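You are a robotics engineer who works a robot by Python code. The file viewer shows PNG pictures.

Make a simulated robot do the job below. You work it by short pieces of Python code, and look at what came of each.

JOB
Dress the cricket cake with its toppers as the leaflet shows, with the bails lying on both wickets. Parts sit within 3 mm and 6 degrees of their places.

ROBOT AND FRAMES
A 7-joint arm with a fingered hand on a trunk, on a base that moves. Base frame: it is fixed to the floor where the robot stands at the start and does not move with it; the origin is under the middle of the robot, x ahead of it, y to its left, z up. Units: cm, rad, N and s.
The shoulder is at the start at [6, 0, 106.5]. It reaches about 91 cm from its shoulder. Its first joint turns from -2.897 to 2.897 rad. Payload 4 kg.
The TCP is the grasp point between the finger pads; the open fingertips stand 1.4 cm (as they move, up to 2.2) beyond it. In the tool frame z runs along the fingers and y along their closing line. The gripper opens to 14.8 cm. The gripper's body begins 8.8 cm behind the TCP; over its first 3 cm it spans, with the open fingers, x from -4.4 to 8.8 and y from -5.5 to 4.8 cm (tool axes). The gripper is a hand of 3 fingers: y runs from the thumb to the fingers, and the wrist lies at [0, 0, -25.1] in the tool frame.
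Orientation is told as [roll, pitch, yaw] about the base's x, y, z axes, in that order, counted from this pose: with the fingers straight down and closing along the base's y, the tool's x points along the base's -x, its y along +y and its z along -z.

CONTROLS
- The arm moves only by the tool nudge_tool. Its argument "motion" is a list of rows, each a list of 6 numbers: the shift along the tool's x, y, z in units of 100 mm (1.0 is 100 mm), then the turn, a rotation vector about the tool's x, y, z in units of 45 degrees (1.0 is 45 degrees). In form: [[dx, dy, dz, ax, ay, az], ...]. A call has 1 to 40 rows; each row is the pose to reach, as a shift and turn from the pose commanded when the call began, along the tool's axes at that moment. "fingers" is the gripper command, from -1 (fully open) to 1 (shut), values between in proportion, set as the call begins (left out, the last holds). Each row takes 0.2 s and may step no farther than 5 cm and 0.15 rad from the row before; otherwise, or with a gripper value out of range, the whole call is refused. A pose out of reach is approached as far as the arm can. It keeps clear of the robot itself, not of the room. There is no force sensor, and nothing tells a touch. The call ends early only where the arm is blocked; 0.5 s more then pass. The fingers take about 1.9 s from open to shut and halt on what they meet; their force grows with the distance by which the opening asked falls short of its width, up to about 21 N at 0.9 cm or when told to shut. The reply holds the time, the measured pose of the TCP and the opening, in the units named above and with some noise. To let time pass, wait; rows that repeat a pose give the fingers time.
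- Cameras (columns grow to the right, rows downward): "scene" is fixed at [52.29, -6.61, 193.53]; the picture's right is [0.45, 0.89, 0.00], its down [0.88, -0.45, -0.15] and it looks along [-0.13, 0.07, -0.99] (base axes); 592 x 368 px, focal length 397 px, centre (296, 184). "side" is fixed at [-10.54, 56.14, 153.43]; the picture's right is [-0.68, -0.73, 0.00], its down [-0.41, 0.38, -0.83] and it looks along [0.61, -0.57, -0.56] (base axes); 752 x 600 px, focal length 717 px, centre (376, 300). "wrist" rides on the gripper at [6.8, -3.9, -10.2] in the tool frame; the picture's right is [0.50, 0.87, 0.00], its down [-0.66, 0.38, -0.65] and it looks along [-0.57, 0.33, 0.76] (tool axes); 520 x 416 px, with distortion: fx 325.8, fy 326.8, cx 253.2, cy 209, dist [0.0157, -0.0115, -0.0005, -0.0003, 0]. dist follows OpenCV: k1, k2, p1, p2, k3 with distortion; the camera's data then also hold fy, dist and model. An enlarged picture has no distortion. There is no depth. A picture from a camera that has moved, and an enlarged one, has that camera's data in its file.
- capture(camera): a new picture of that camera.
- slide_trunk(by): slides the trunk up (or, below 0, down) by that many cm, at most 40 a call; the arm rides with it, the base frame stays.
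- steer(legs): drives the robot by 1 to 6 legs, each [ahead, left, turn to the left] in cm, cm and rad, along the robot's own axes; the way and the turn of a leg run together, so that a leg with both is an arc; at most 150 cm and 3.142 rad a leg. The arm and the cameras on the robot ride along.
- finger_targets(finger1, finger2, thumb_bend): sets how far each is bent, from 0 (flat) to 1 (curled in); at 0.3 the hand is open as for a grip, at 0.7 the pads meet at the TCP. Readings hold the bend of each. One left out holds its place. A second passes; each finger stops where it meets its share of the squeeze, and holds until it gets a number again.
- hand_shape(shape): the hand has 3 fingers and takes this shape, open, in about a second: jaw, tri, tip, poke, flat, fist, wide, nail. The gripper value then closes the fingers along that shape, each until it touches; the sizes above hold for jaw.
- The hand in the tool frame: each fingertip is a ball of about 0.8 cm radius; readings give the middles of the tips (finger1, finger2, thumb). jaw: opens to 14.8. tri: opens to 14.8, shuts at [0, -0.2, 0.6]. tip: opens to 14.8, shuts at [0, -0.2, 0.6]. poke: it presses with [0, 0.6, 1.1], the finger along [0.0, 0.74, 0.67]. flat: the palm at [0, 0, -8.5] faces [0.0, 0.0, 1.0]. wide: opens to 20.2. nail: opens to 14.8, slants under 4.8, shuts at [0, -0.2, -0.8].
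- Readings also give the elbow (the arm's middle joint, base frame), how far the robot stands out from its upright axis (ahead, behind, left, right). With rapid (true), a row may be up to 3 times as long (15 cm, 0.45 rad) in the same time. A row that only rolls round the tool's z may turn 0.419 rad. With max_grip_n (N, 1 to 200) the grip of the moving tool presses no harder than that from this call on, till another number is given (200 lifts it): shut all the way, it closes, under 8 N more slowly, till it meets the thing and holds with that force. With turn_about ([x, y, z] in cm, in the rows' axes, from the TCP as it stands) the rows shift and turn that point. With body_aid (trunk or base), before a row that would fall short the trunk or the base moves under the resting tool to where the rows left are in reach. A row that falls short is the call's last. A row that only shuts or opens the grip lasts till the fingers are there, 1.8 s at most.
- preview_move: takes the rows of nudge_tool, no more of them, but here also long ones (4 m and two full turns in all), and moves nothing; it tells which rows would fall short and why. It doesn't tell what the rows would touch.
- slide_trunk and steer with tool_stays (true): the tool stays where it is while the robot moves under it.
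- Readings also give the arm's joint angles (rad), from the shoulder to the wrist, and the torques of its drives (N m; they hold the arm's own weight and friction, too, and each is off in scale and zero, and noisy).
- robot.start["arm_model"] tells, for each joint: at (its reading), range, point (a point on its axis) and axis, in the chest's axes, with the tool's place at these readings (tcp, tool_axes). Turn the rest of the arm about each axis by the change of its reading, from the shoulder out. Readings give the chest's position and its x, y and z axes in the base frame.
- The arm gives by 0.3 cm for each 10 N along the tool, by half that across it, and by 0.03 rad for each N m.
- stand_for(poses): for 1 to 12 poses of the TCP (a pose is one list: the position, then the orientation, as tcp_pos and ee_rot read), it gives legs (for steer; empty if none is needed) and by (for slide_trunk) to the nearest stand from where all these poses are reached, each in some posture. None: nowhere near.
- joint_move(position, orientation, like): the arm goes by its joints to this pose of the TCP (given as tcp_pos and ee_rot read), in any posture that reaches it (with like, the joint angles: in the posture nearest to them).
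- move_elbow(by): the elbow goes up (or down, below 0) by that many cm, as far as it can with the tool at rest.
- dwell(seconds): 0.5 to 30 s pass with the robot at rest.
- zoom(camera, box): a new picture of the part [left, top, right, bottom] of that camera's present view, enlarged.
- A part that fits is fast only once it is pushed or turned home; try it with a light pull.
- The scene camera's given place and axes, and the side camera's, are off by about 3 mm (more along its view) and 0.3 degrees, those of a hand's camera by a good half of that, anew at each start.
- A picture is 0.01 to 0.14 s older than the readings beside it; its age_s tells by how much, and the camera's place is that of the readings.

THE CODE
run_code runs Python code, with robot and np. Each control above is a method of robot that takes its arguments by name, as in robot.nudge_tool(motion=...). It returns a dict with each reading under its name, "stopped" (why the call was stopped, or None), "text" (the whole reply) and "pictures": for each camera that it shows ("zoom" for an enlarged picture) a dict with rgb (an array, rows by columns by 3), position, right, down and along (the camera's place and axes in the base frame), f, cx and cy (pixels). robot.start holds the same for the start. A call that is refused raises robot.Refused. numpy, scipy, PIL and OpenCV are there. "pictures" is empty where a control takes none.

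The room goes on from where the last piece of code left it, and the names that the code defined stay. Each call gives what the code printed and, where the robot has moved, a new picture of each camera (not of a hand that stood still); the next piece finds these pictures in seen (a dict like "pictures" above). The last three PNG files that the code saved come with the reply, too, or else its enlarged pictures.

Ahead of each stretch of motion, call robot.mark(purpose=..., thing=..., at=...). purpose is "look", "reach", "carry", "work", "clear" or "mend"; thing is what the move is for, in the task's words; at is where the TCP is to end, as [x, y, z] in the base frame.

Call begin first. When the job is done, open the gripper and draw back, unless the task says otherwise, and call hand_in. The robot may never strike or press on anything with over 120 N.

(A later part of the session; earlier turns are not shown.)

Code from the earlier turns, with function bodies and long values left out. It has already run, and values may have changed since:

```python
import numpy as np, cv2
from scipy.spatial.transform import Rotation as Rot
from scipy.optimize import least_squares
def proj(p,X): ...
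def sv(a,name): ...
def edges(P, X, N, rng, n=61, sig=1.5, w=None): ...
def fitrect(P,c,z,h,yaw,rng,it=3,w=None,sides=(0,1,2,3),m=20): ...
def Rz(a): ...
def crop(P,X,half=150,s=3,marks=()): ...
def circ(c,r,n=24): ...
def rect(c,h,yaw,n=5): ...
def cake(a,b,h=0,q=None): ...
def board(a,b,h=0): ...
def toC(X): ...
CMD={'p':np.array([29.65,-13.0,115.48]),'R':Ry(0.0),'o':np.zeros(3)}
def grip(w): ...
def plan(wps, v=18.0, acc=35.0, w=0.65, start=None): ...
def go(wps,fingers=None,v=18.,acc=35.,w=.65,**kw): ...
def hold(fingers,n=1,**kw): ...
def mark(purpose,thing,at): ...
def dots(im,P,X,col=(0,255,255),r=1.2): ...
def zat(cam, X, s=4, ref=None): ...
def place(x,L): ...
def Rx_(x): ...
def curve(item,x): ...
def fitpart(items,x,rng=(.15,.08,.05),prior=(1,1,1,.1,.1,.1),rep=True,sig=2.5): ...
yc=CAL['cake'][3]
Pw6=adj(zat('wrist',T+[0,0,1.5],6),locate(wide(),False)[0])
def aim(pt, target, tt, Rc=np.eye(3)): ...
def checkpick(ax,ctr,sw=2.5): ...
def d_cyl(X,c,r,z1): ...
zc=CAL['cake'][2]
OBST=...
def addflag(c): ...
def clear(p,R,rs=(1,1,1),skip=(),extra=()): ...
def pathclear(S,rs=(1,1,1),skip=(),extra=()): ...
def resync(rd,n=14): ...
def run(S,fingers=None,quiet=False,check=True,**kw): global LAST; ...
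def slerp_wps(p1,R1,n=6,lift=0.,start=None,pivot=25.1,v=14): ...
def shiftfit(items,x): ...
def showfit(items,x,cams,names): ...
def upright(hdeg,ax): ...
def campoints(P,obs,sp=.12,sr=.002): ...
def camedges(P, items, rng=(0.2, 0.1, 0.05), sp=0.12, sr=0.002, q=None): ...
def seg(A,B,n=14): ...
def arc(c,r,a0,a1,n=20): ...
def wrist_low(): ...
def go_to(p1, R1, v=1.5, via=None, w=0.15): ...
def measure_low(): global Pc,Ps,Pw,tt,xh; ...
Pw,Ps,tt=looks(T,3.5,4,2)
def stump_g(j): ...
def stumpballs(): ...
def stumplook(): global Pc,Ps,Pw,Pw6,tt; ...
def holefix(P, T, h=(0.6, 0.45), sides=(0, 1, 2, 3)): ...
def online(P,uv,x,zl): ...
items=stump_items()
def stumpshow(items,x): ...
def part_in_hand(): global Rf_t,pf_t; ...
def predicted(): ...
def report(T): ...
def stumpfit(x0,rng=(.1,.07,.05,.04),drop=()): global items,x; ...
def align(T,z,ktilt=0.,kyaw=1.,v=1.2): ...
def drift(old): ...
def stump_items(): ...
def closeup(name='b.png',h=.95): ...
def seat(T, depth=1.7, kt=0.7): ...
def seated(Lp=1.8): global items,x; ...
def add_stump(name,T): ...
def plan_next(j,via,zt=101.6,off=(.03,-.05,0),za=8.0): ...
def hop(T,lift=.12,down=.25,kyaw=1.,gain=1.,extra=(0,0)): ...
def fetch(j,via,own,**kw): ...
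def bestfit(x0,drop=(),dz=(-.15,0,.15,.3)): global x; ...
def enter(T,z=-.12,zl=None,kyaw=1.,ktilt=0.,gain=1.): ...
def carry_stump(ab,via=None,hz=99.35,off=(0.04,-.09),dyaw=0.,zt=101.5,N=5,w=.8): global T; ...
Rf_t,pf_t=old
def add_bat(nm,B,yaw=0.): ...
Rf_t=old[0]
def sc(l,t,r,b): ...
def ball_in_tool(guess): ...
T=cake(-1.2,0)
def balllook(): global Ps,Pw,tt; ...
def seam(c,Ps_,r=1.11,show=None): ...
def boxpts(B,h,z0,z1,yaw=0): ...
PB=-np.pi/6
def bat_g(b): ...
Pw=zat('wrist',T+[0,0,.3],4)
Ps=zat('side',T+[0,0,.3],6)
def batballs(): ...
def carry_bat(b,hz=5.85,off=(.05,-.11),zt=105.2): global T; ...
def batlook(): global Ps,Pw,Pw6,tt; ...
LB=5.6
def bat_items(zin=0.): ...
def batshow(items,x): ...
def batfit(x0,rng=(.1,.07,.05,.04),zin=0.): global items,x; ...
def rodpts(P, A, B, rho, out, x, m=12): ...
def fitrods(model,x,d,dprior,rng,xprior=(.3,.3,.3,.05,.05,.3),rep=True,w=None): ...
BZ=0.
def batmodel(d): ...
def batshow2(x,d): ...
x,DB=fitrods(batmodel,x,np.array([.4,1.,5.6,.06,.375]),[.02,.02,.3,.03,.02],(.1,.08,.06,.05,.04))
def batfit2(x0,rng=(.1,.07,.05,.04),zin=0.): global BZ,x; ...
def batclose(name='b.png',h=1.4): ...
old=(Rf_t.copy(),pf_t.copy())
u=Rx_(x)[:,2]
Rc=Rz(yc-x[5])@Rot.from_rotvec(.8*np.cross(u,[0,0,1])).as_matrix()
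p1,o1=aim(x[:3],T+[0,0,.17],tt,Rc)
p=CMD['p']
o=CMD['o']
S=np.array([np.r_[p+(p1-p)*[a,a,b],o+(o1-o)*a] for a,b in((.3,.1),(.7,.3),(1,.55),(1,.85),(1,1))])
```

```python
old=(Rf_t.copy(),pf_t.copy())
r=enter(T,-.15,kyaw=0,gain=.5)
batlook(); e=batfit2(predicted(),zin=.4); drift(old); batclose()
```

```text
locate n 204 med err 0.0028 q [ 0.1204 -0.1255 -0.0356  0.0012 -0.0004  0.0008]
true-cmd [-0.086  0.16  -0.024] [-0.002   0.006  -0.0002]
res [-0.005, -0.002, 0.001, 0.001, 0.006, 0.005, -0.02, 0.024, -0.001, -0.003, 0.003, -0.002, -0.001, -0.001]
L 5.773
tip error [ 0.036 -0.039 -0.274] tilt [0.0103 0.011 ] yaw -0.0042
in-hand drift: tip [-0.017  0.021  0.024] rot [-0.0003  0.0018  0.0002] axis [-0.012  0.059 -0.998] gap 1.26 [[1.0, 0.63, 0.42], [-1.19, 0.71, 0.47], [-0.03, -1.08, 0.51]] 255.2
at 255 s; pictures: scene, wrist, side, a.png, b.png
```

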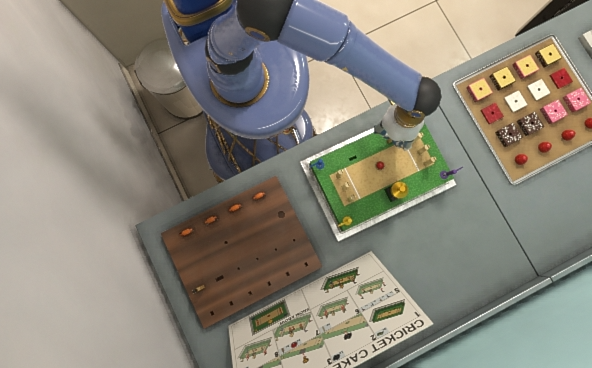

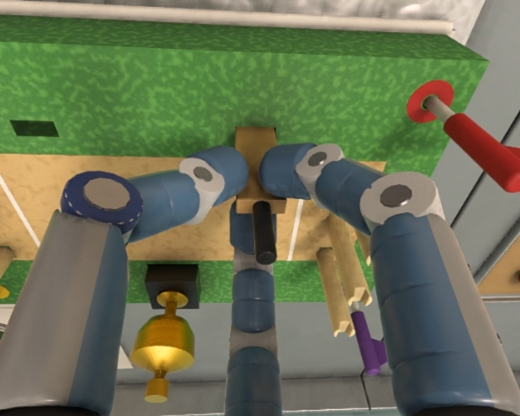

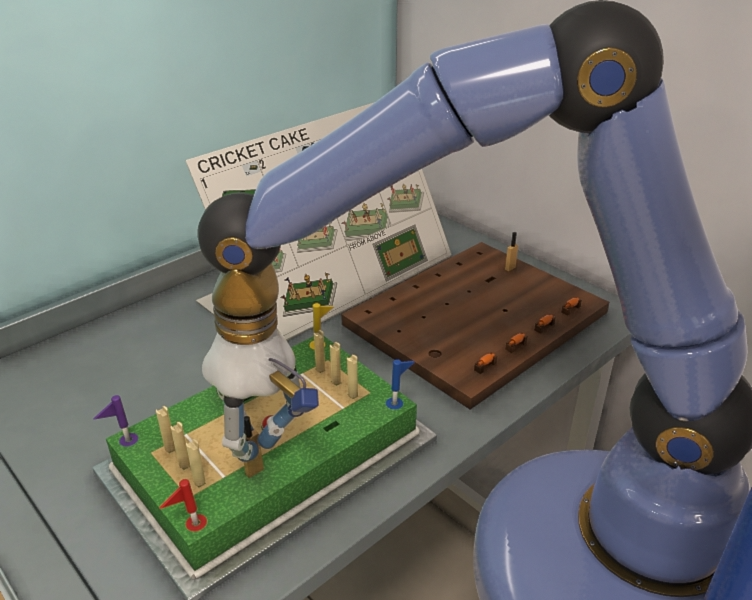

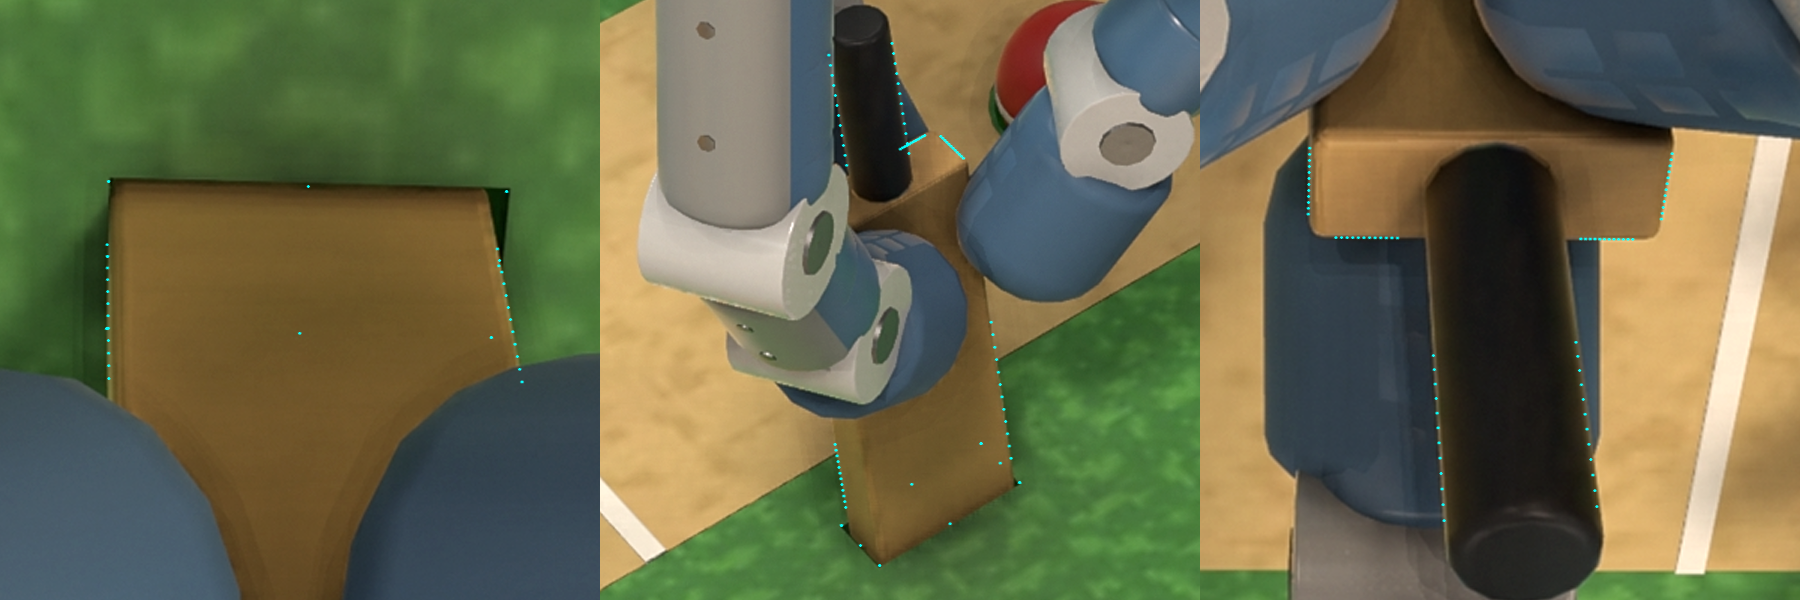

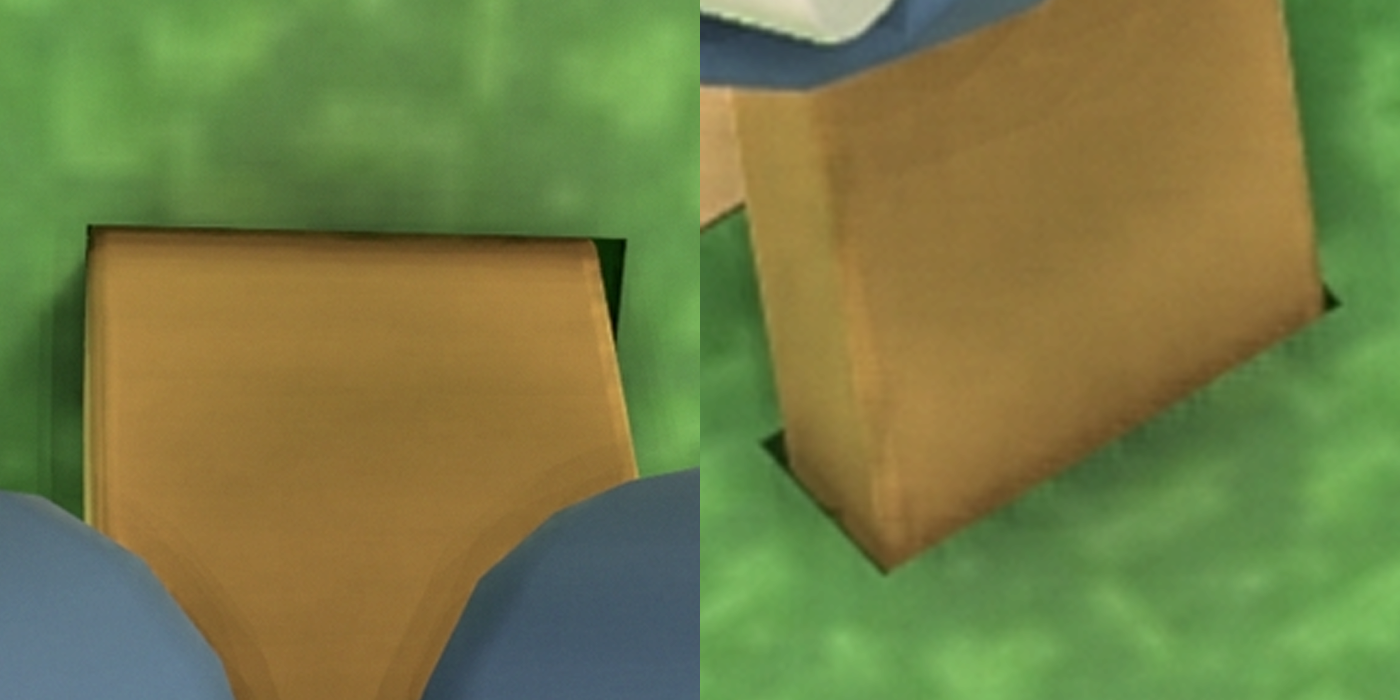

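```python
def batseat(T,depth,kt=.7):
    g=place(x,(0,0,4.8)); d=np.r_[kt*(T[:2]-g[:2]),T[2]-depth-x[2]]
    p=CMD['p'].copy(); mark('carry','bat',p+d); return go([dict(p=p+d)],v=2.,acc=8,quiet=True)
old=(Rf_t.copy(),pf_t.copy())
r=batseat(T,1.28); print(r['joint torques'])
batlook(); e=batfit2(predicted(),zin=1.4); drift(old)
print(clear(tt[0],tt[1],(2.1,)*3,skip=('table','cake')))
```

```text
[-0.27, -11.85, 0.89, -7.51, -0.06, 0.06, 0.03]
locate n 190 med err 0.0031 q [ 0.0433 -0.1175 -0.2426 -0.0003 -0.0003  0.0011]
true-cmd [-0.088  0.166 -0.062] [-0.0016  0.0059 -0.0003]
res [-0.006, -0.007, -0.005, -0.002, 0.009, -0.005, -0.002, 0.025, 0.008, -0.0, 0.001, -0.001, 0.003, 0.0]
L 5.788
tip error [-0.011 -0.04  -1.272] tilt [-0.007   0.0102] yaw -0.0117
in-hand drift: tip [-0.012  0.01  -0.045] rot [-0.0087 -0.0152  0.0068] axis [ 0.003  0.051 -0.999] gap 1.21 [[0.99, 0.58, 0.59], [-1.19, 0.71, 0.47], [-0.03, -1.08, 0.51]] 256.5
{}
at 256 s; pictures: scene, wrist, side, a.png
```

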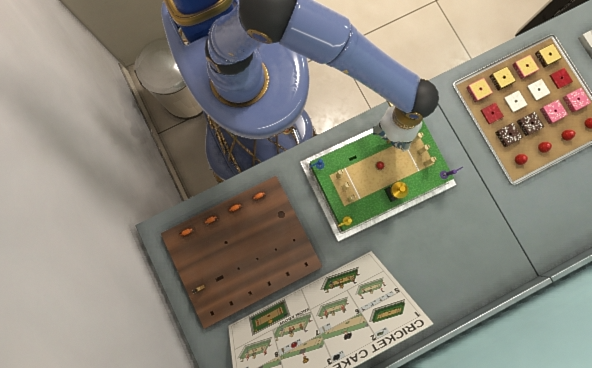

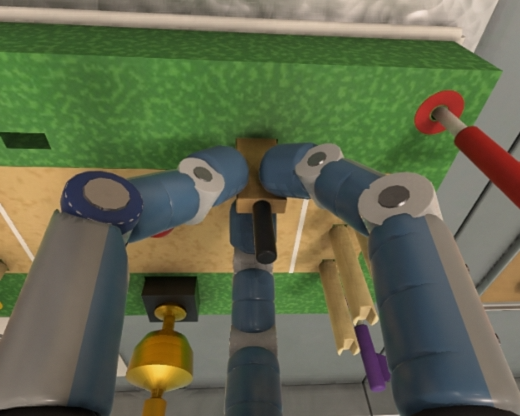

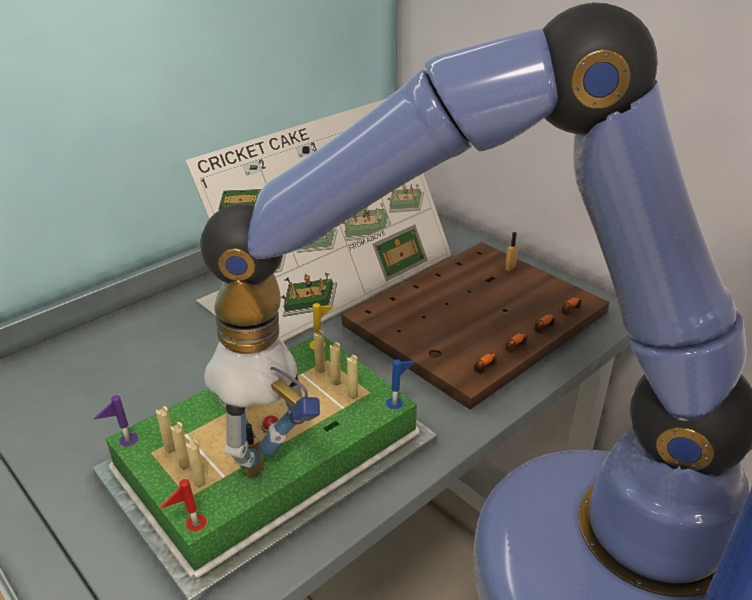

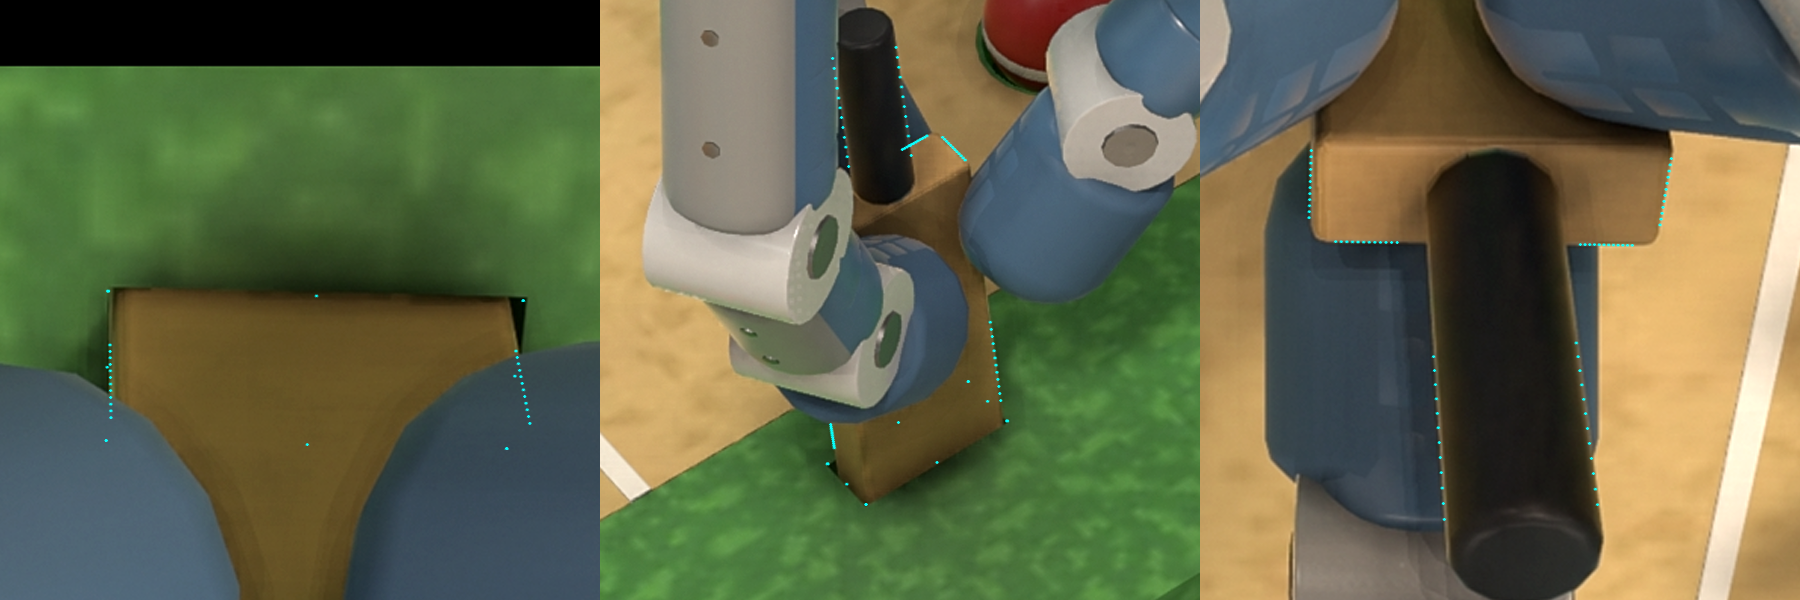

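```python
add_bat('cb0',T,yc)
g=bat_g(-13.5)+[-.03,-.05,0]; p=CMD['p']
S=plan([dict(p=[p[0],p[1],102.0],o=[0,0,CMD['o'][2]],v=11,r=1.0),dict(p=[44,3,102.2],o=[0,0,PB],r=8),dict(p=g+[0,0,7.5],o=[0,0,PB],r=3.5),dict(p=g+[0,0,.5],v=8),dict(p=g,v=2.5)],v=20)
pc=pathclear(S,(2.3,)*3,skip=('table','cake')); print(len(S),pc); assert all(v[0]>.45 for v in pc.values())
mark('clear','bat',p+[0,0,5.5]); r=hold(grip(3.2),1,quiet=True); print(r['fingertips'])
mark('reach','bat',g); r=run(S)
B=board(4,-13.5,0); checkpick(np.vstack([rect(B+[0,0,4.42],(.4,1.),0,2),[B+[0,0,6.95]]]),B+[0,0,4])
Pc=zat('side',T+[0,0,3.5],6); sv(dots(np.asarray(Pc['rgb']).copy(),Pc,np.vstack([rect(T+[0,0,4.42],(.4,1.),yc,2),circ(T+[0,0,6.95],.375,8)])),'b.png')
```

```text
24 {'cb0': (0.52, 'f10', 0.0), 's5': (2.36, 'f10', 8.0), 's4': (2.35, 'f20', 7.5), 'bat1': (0.6, 'f10', 22.5)}
[[2.0, 1.16, 0.61], [-2.11, 1.21, 0.63], [0.02, -2.42, 0.62]]
{'stopped': None, 'clock': 262.9, 'tcp_pos': [51.52, -33.31, 92.34], 'ee_rot': [0.001, 0.001, -0.522], 'finger_gap': 3.12, 'bend': [0.62, 0.61, 0.62], 'fingertips': [[2.0, 1.16, 0.61], [-2.11, 1.21, 0.63], [0.02, -2.42, 0.62]]}
  q [0.632, 0.757, 0.0, 1.267, 0.002, 1.119, -1.684] tau [-0.09, -19.54, -0.29, -7.56, 0.02, -0.08, 0.02] chest [0.06, 0.03, 106.42]
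  cmd [ 51.502 -33.345  92.433] [ 0.      0.     -0.5236]
at 263 s; pictures: scene, wrist, side, a.png, b.png
```

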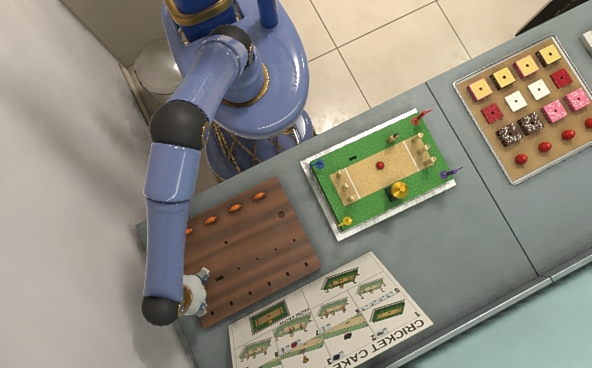

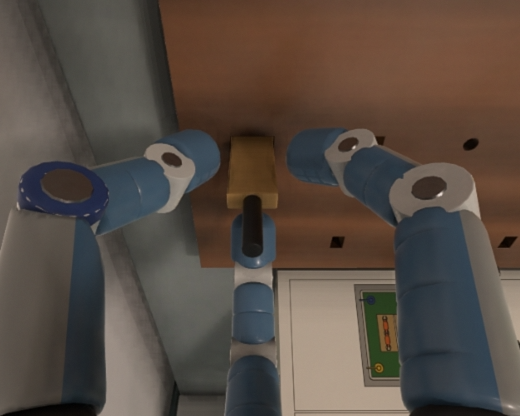

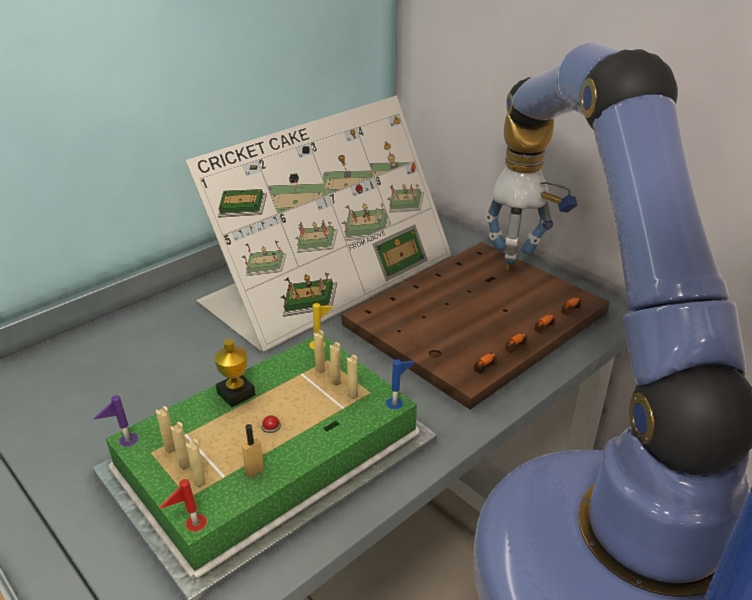

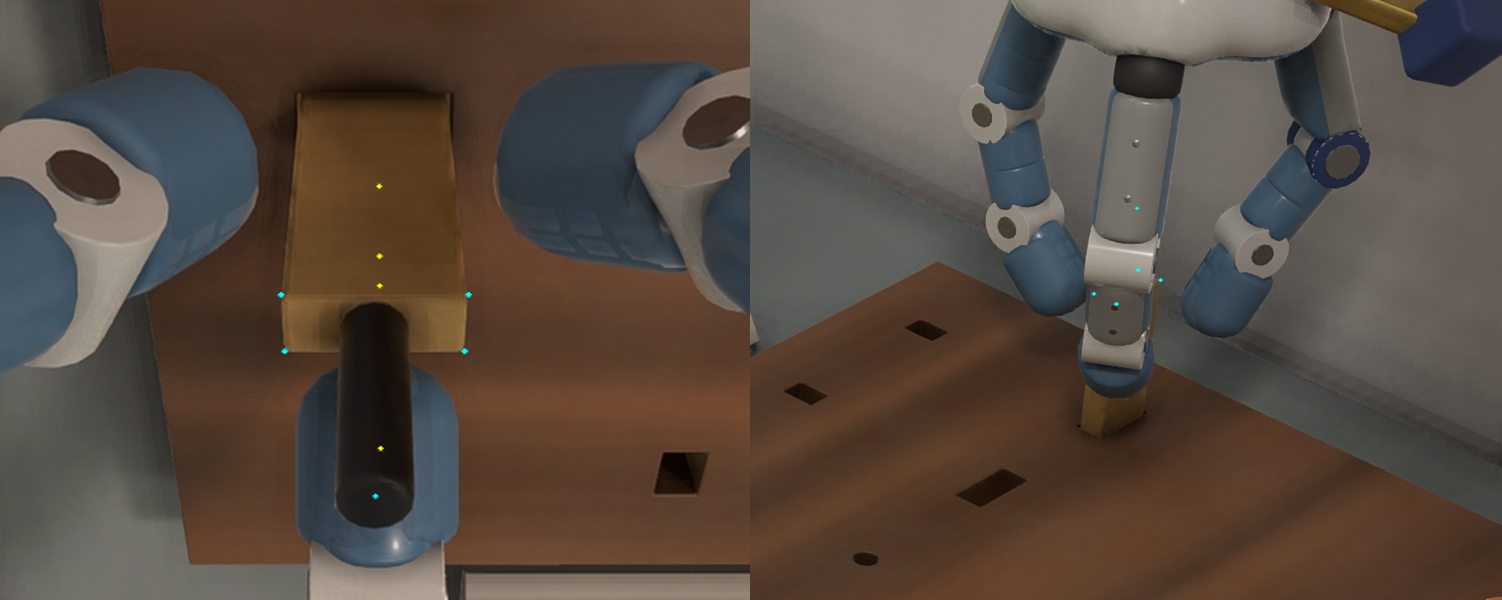

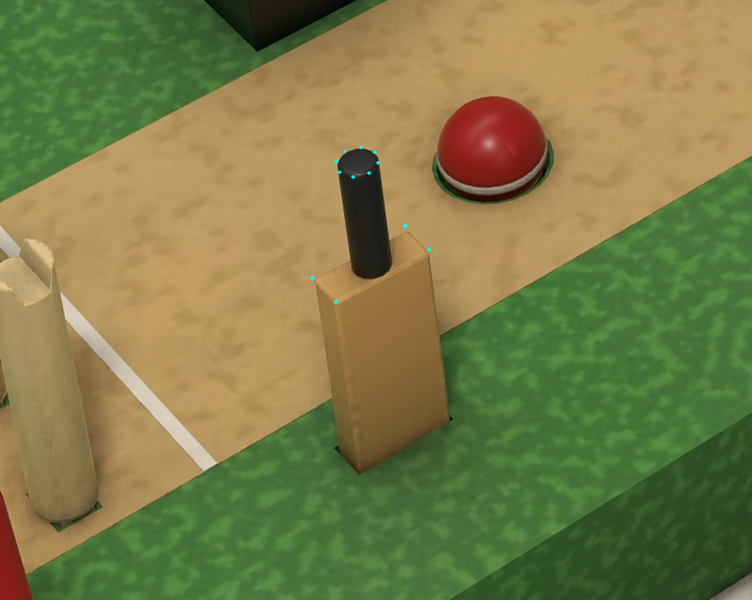

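```python
OBST.pop('bat1')
def carry_bat(b,hz=5.75,off=(.08,-.16),zt=105.3):
    global T
    T=cake(-6,b); p=CMD['p']; e=np.r_[T[:2]+[-.35,0]+off,zc+hz]
    wps=[dict(p=p+[0,0,2.0],v=4,r=.3),dict(p=[p[0]-.5,p[1]+1.5,zt-3],r=4,v=14),dict(p=[40.5,0,zt],r=10),dict(p=[e[0],e[1],zt],yaw=PB+yc+.02,r=2.5),dict(p=e+[0,0,.3],v=7),dict(p=e,v=1.2)]
    S=plan(wps,v=20); pc=pathclear(S,(1.5,)*3,extra=batballs(),skip=('table','cake')); print(len(S),pc); assert all(v[0]>.7 for v in pc.values())
    mark('reach','bat',p); r=hold(grip(1.0),1,max_grip_n=6,quiet=True); print(r['clock'],r['finger_gap'],r['fingertips']); assert r['finger_gap']<1.9
    mark('carry','bat',e-[0,0,1.7]); return run(S)
r=carry_bat(-5.5)
batlook(); BZ=0
x,d=fitrods(batmodel,np.r_[tt[0]+[.35,0,-5.3],0,0,yc],DB,[.001,.001,.05,.001,.001],(.35,.3,.2,.15,.1),rep=False)
e=batfit2(x); print(pf_t); batclose()
```

```text
25 {'blue': (2.26, 'bat', 16.5), 's5': (1.83, 'bat', 17.0)}
264.4 1.27 [[0.93, 0.36, 0.37], [-1.17, 0.68, 0.56], [-0.11, -1.1, 0.59]]
{'stopped': None, 'clock': 269.9, 'tcp_pos': [39.62, 16.81, 97.89], 'ee_rot': [-0.002, 0.001, -0.53], 'finger_gap': 1.21, 'bend': [0.71, 0.67, 0.67], 'fingertips': [[0.81, 0.32, 0.3], [-1.28, 0.74, 0.58], [0.07, -0.92, 0.43]]}
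  q [-0.073, 0.183, 0.429, 2.032, -0.094, 0.948, -0.487] tau [0.1, -10.12, 0.46, -7.32, 0.08, -0.04, 0.0] chest [0.04, 0.05, 106.42]
  cmd [39.576 16.78  97.936] [ 0.      0.     -0.5328]
locate n 217 med err 0.0033 q [ 0.0522 -0.1331  0.059  -0.0001  0.0003 -0.0001]
true-cmd [-0.107  0.128 -0.049] [-0.0025  0.0028  0.0029]
res [-0.003, 0.001, 0.0, -0.001, 0.001, 0.0, -0.002, -0.012, -0.003, 0.001, -0.001, 0.002, -0.001, -0.0, -0.001, 0.003, 0.001]
L 5.798
tip error [-0.404 -0.081  0.389] tilt [ 0.1257 -0.0004] yaw 0.039
[-0.00049343 -0.02780579  5.31220921]
at 270 s; pictures: scene, wrist, side, a.png, b.png
```

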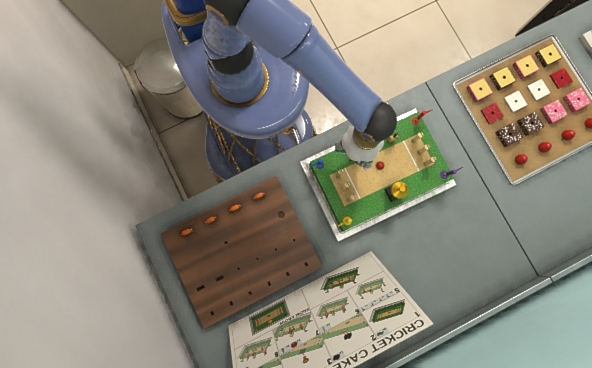

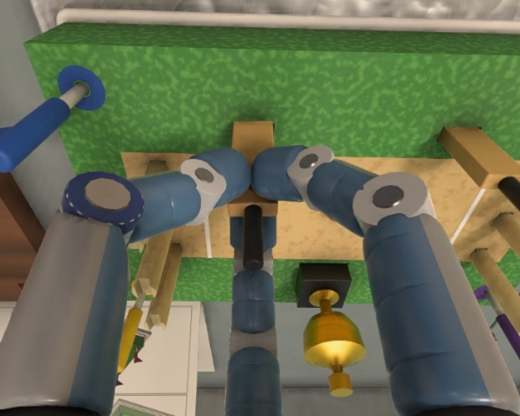

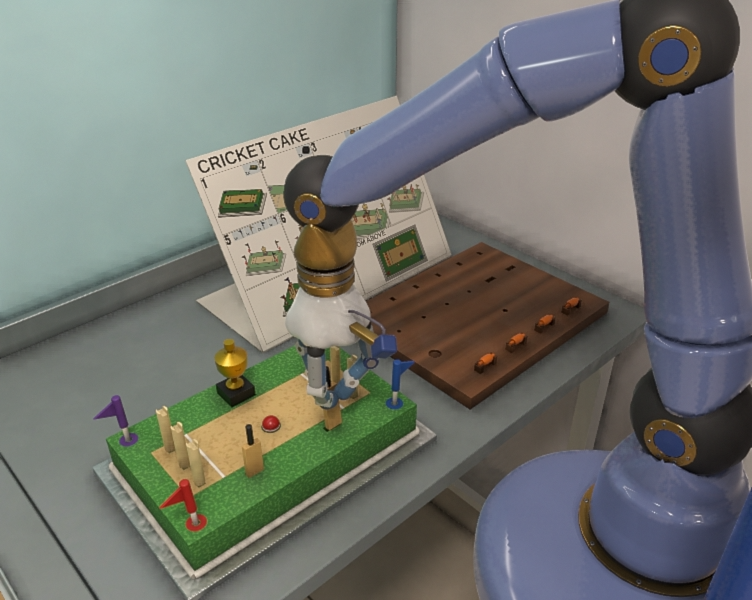

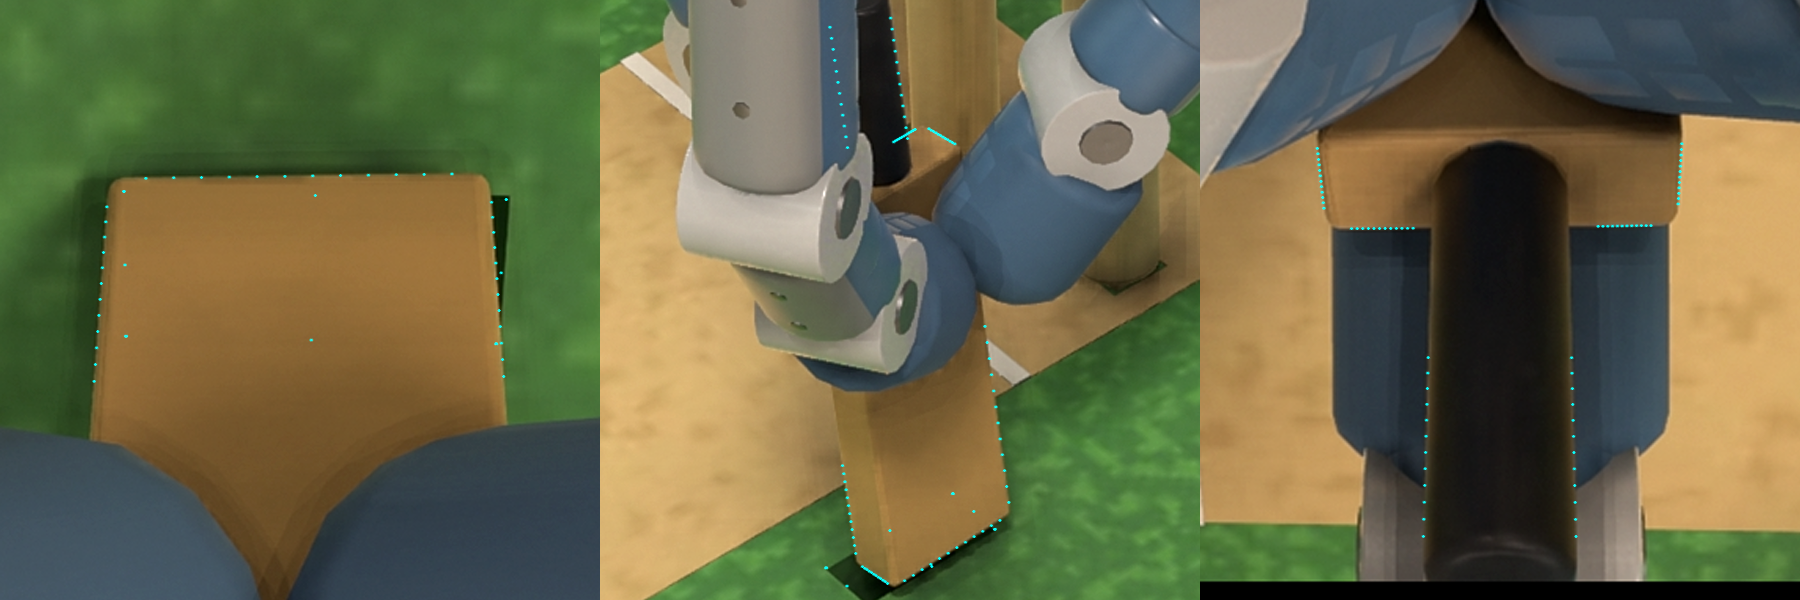

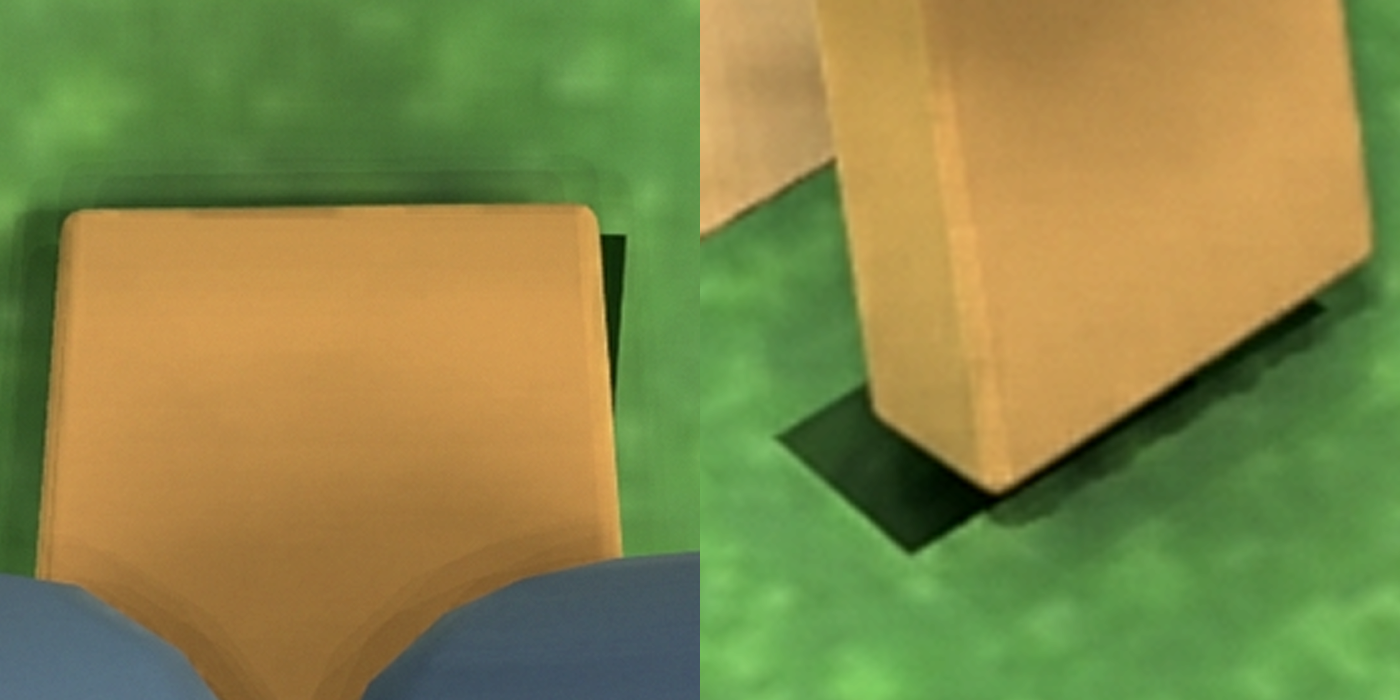

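```python
_bm=batmodel
def batmodel(d):
    I=_bm(d); n=3 if BZ==0 else 0; keep=[it for i,it in enumerate(I) if i-n not in(6,7)]
    return [it for it in keep if not(it[0] is Ps and np.isscalar(it[4]) and it[4]==HS)]
DB[2]=5.68
for s in(1,-1):
    X,N=rodpts(Ps,(0,0,6),(0,0,7.8),.375,s,x); print(s,proj(Ps,X).mean(0))
HS=1 if proj(Ps,rodpts(Ps,(0,0,6),(0,0,7.8),.375,1,x)[0])[0,0]<proj(Ps,rodpts(Ps,(0,0,6),(0,0,7.8),.375,-1,x)[0])[0,0] else -1
e=batfit2(x); print(pf_t)
old=(Rf_t.copy(),pf_t.copy())
u=Rx_(x)[:,2]; Rc=Rz(yc-x[5])@Rot.from_rotvec(.85*np.cross(u,[0,0,1])).as_matrix(); p1,o1=aim(x[:3],T+[0,0,.2],tt,Rc); p=CMD['p']; o=CMD['o']
S=np.array([np.r_[p+(p1-p)*[a,a,b],o+(o1-o)*a] for a,b in((.12,0),(.4,0),(.7,.1),(.92,.3),(1,.6),(1,.9),(1,1))]); print(p1-p,o1,pathclear(S,(1.3,)*3,skip=('table','cake')))
r=run(S,quiet=True)
batlook(); e=batfit2(predicted()); drift(old); batclose()
```

```text
1 [337.95019418 156.05742313]
-1 [376.46505686 150.23077312]
res [-0.003, 0.001, 0.0, -0.001, 0.001, 0.0, -0.002, -0.001, 0.0, -0.002, -0.0, -0.001, 0.003, 0.001]
L 5.801
tip error [-0.403 -0.081  0.388] tilt [ 0.1251 -0.0004] yaw 0.0391
[-0.00090437 -0.02748937  5.31249332]
[-0.15633341  0.09211701 -0.21524563] [ 0.05387081 -0.09167755 -0.57438476] {}
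locate n 209 med err 0.003 q [ 0.0286 -0.0499 -0.0048 -0.0004 -0.0011  0.    ]
true-cmd [-0.053  0.13  -0.044] [-0.0012  0.0018  0.0049]
res [0.01, -0.007, 0.0, -0.0, -0.0, -0.002, 0.005, 0.0, 0.007, -0.001, -0.001, 0.0, 0.006, -0.002]
L 5.803
tip error [0.274 0.026 0.183] tilt [-0.0318  0.001 ] yaw 0.0237
in-hand drift: tip [-0.174  0.119  0.045] rot [-0.0257 -0.0427 -0.0215] axis [-0.063  0.036 -0.997] gap 1.18 [[0.84, 0.42, 0.41], [-1.35, 0.8, 0.57], [-0.06, -1.1, 0.5]] 271.8
at 272 s; pictures: scene, wrist, side, a.png, b.png
```

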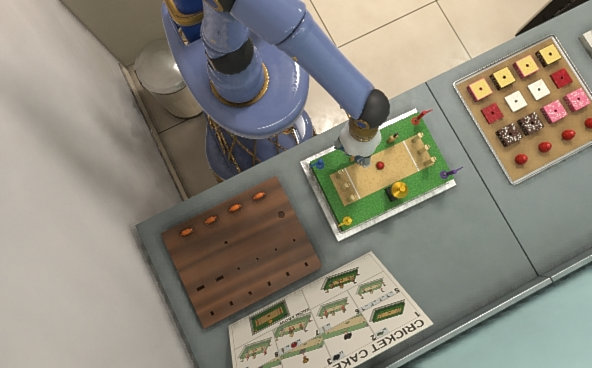

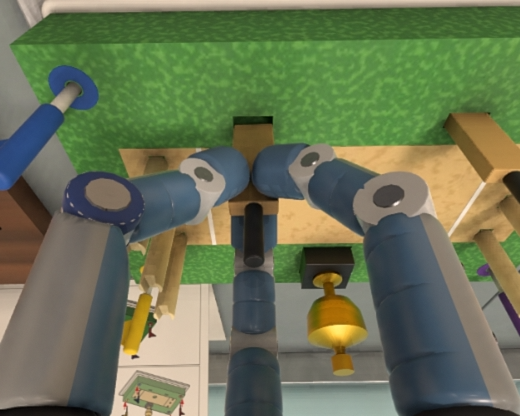

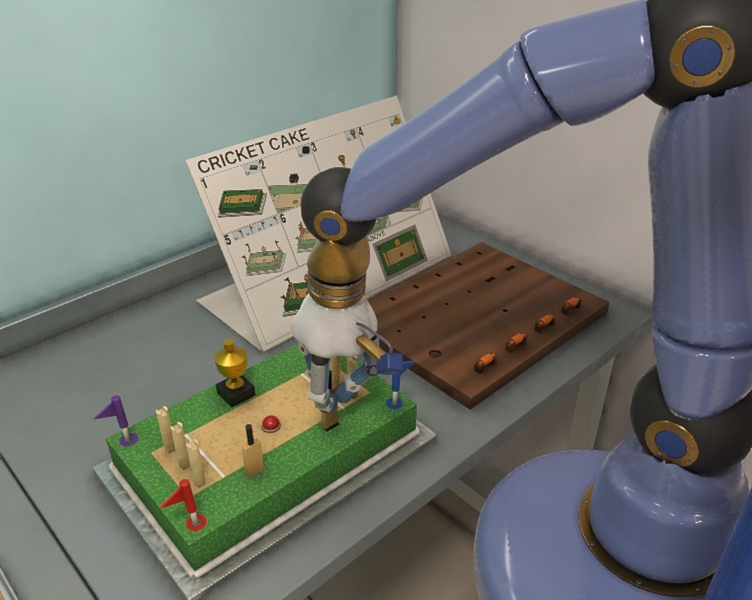

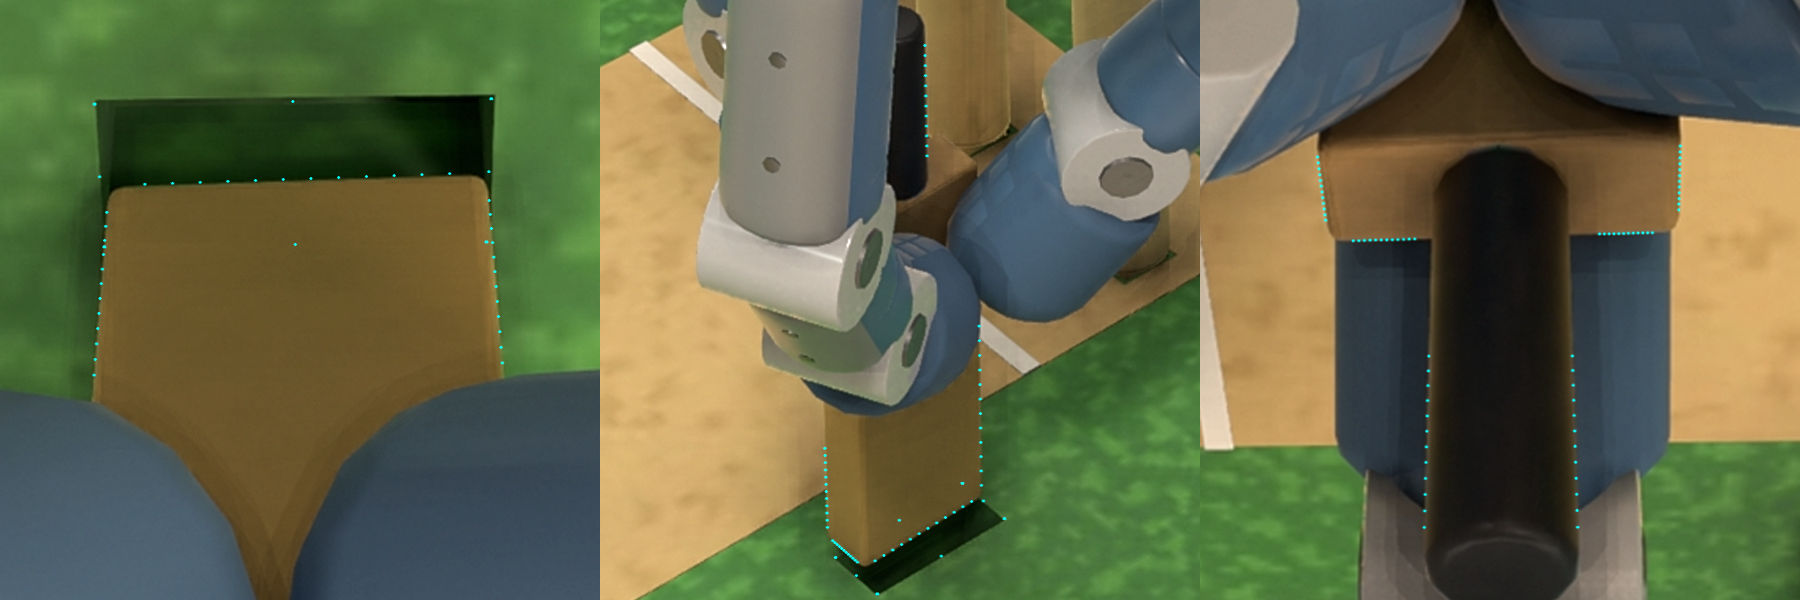

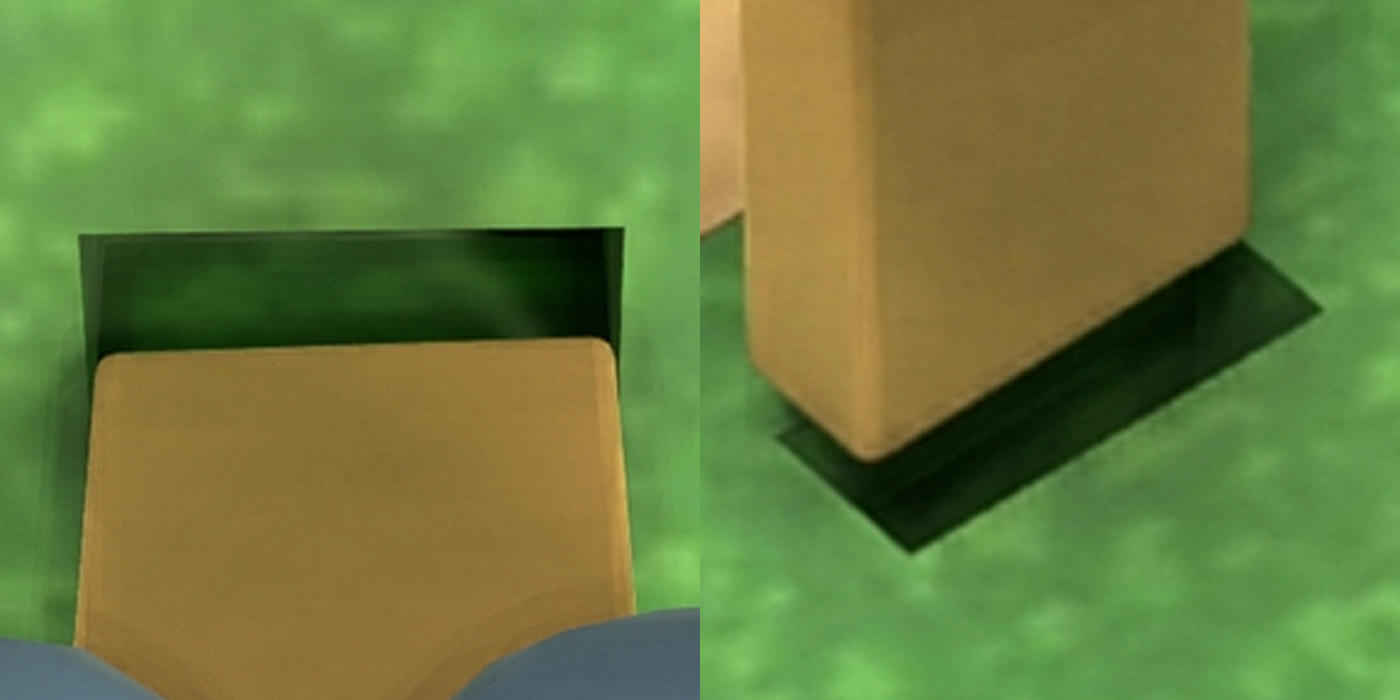

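```python
DB[2]=5.8
old=(Rf_t.copy(),pf_t.copy())
r=enter(T+[.02,0,0],-.12,kyaw=1)
batlook(); e=batfit2(predicted(),zin=.4); drift(old); batclose()
```

```text
locate n 212 med err 0.0033 q [ 0.1905 -0.0449 -0.1012 -0.0001 -0.0003 -0.0005]
true-cmd [-0.053  0.199 -0.017] [-0.0009  0.0013  0.0013]
res [-0.029, -0.004, 0.008, -0.01, -0.006, -0.007, 0.002, -0.0, -0.0, 0.0, 0.007]
L 5.786
tip error [ 0.177 -0.101 -0.164] tilt [-0.0395  0.0367] yaw -0.0241
in-hand drift: tip [-0.216 -0.063  0.089] rot [ 0.0259 -0.0266  0.0181] axis [-0.038  0.06  -0.997] gap 1.22 [[0.84, 0.42, 0.41], [-1.35, 0.8, 0.57], [0.04, -1.13, 0.37]] 273.3
at 273 s; pictures: scene, wrist, side, a.png, b.png
```

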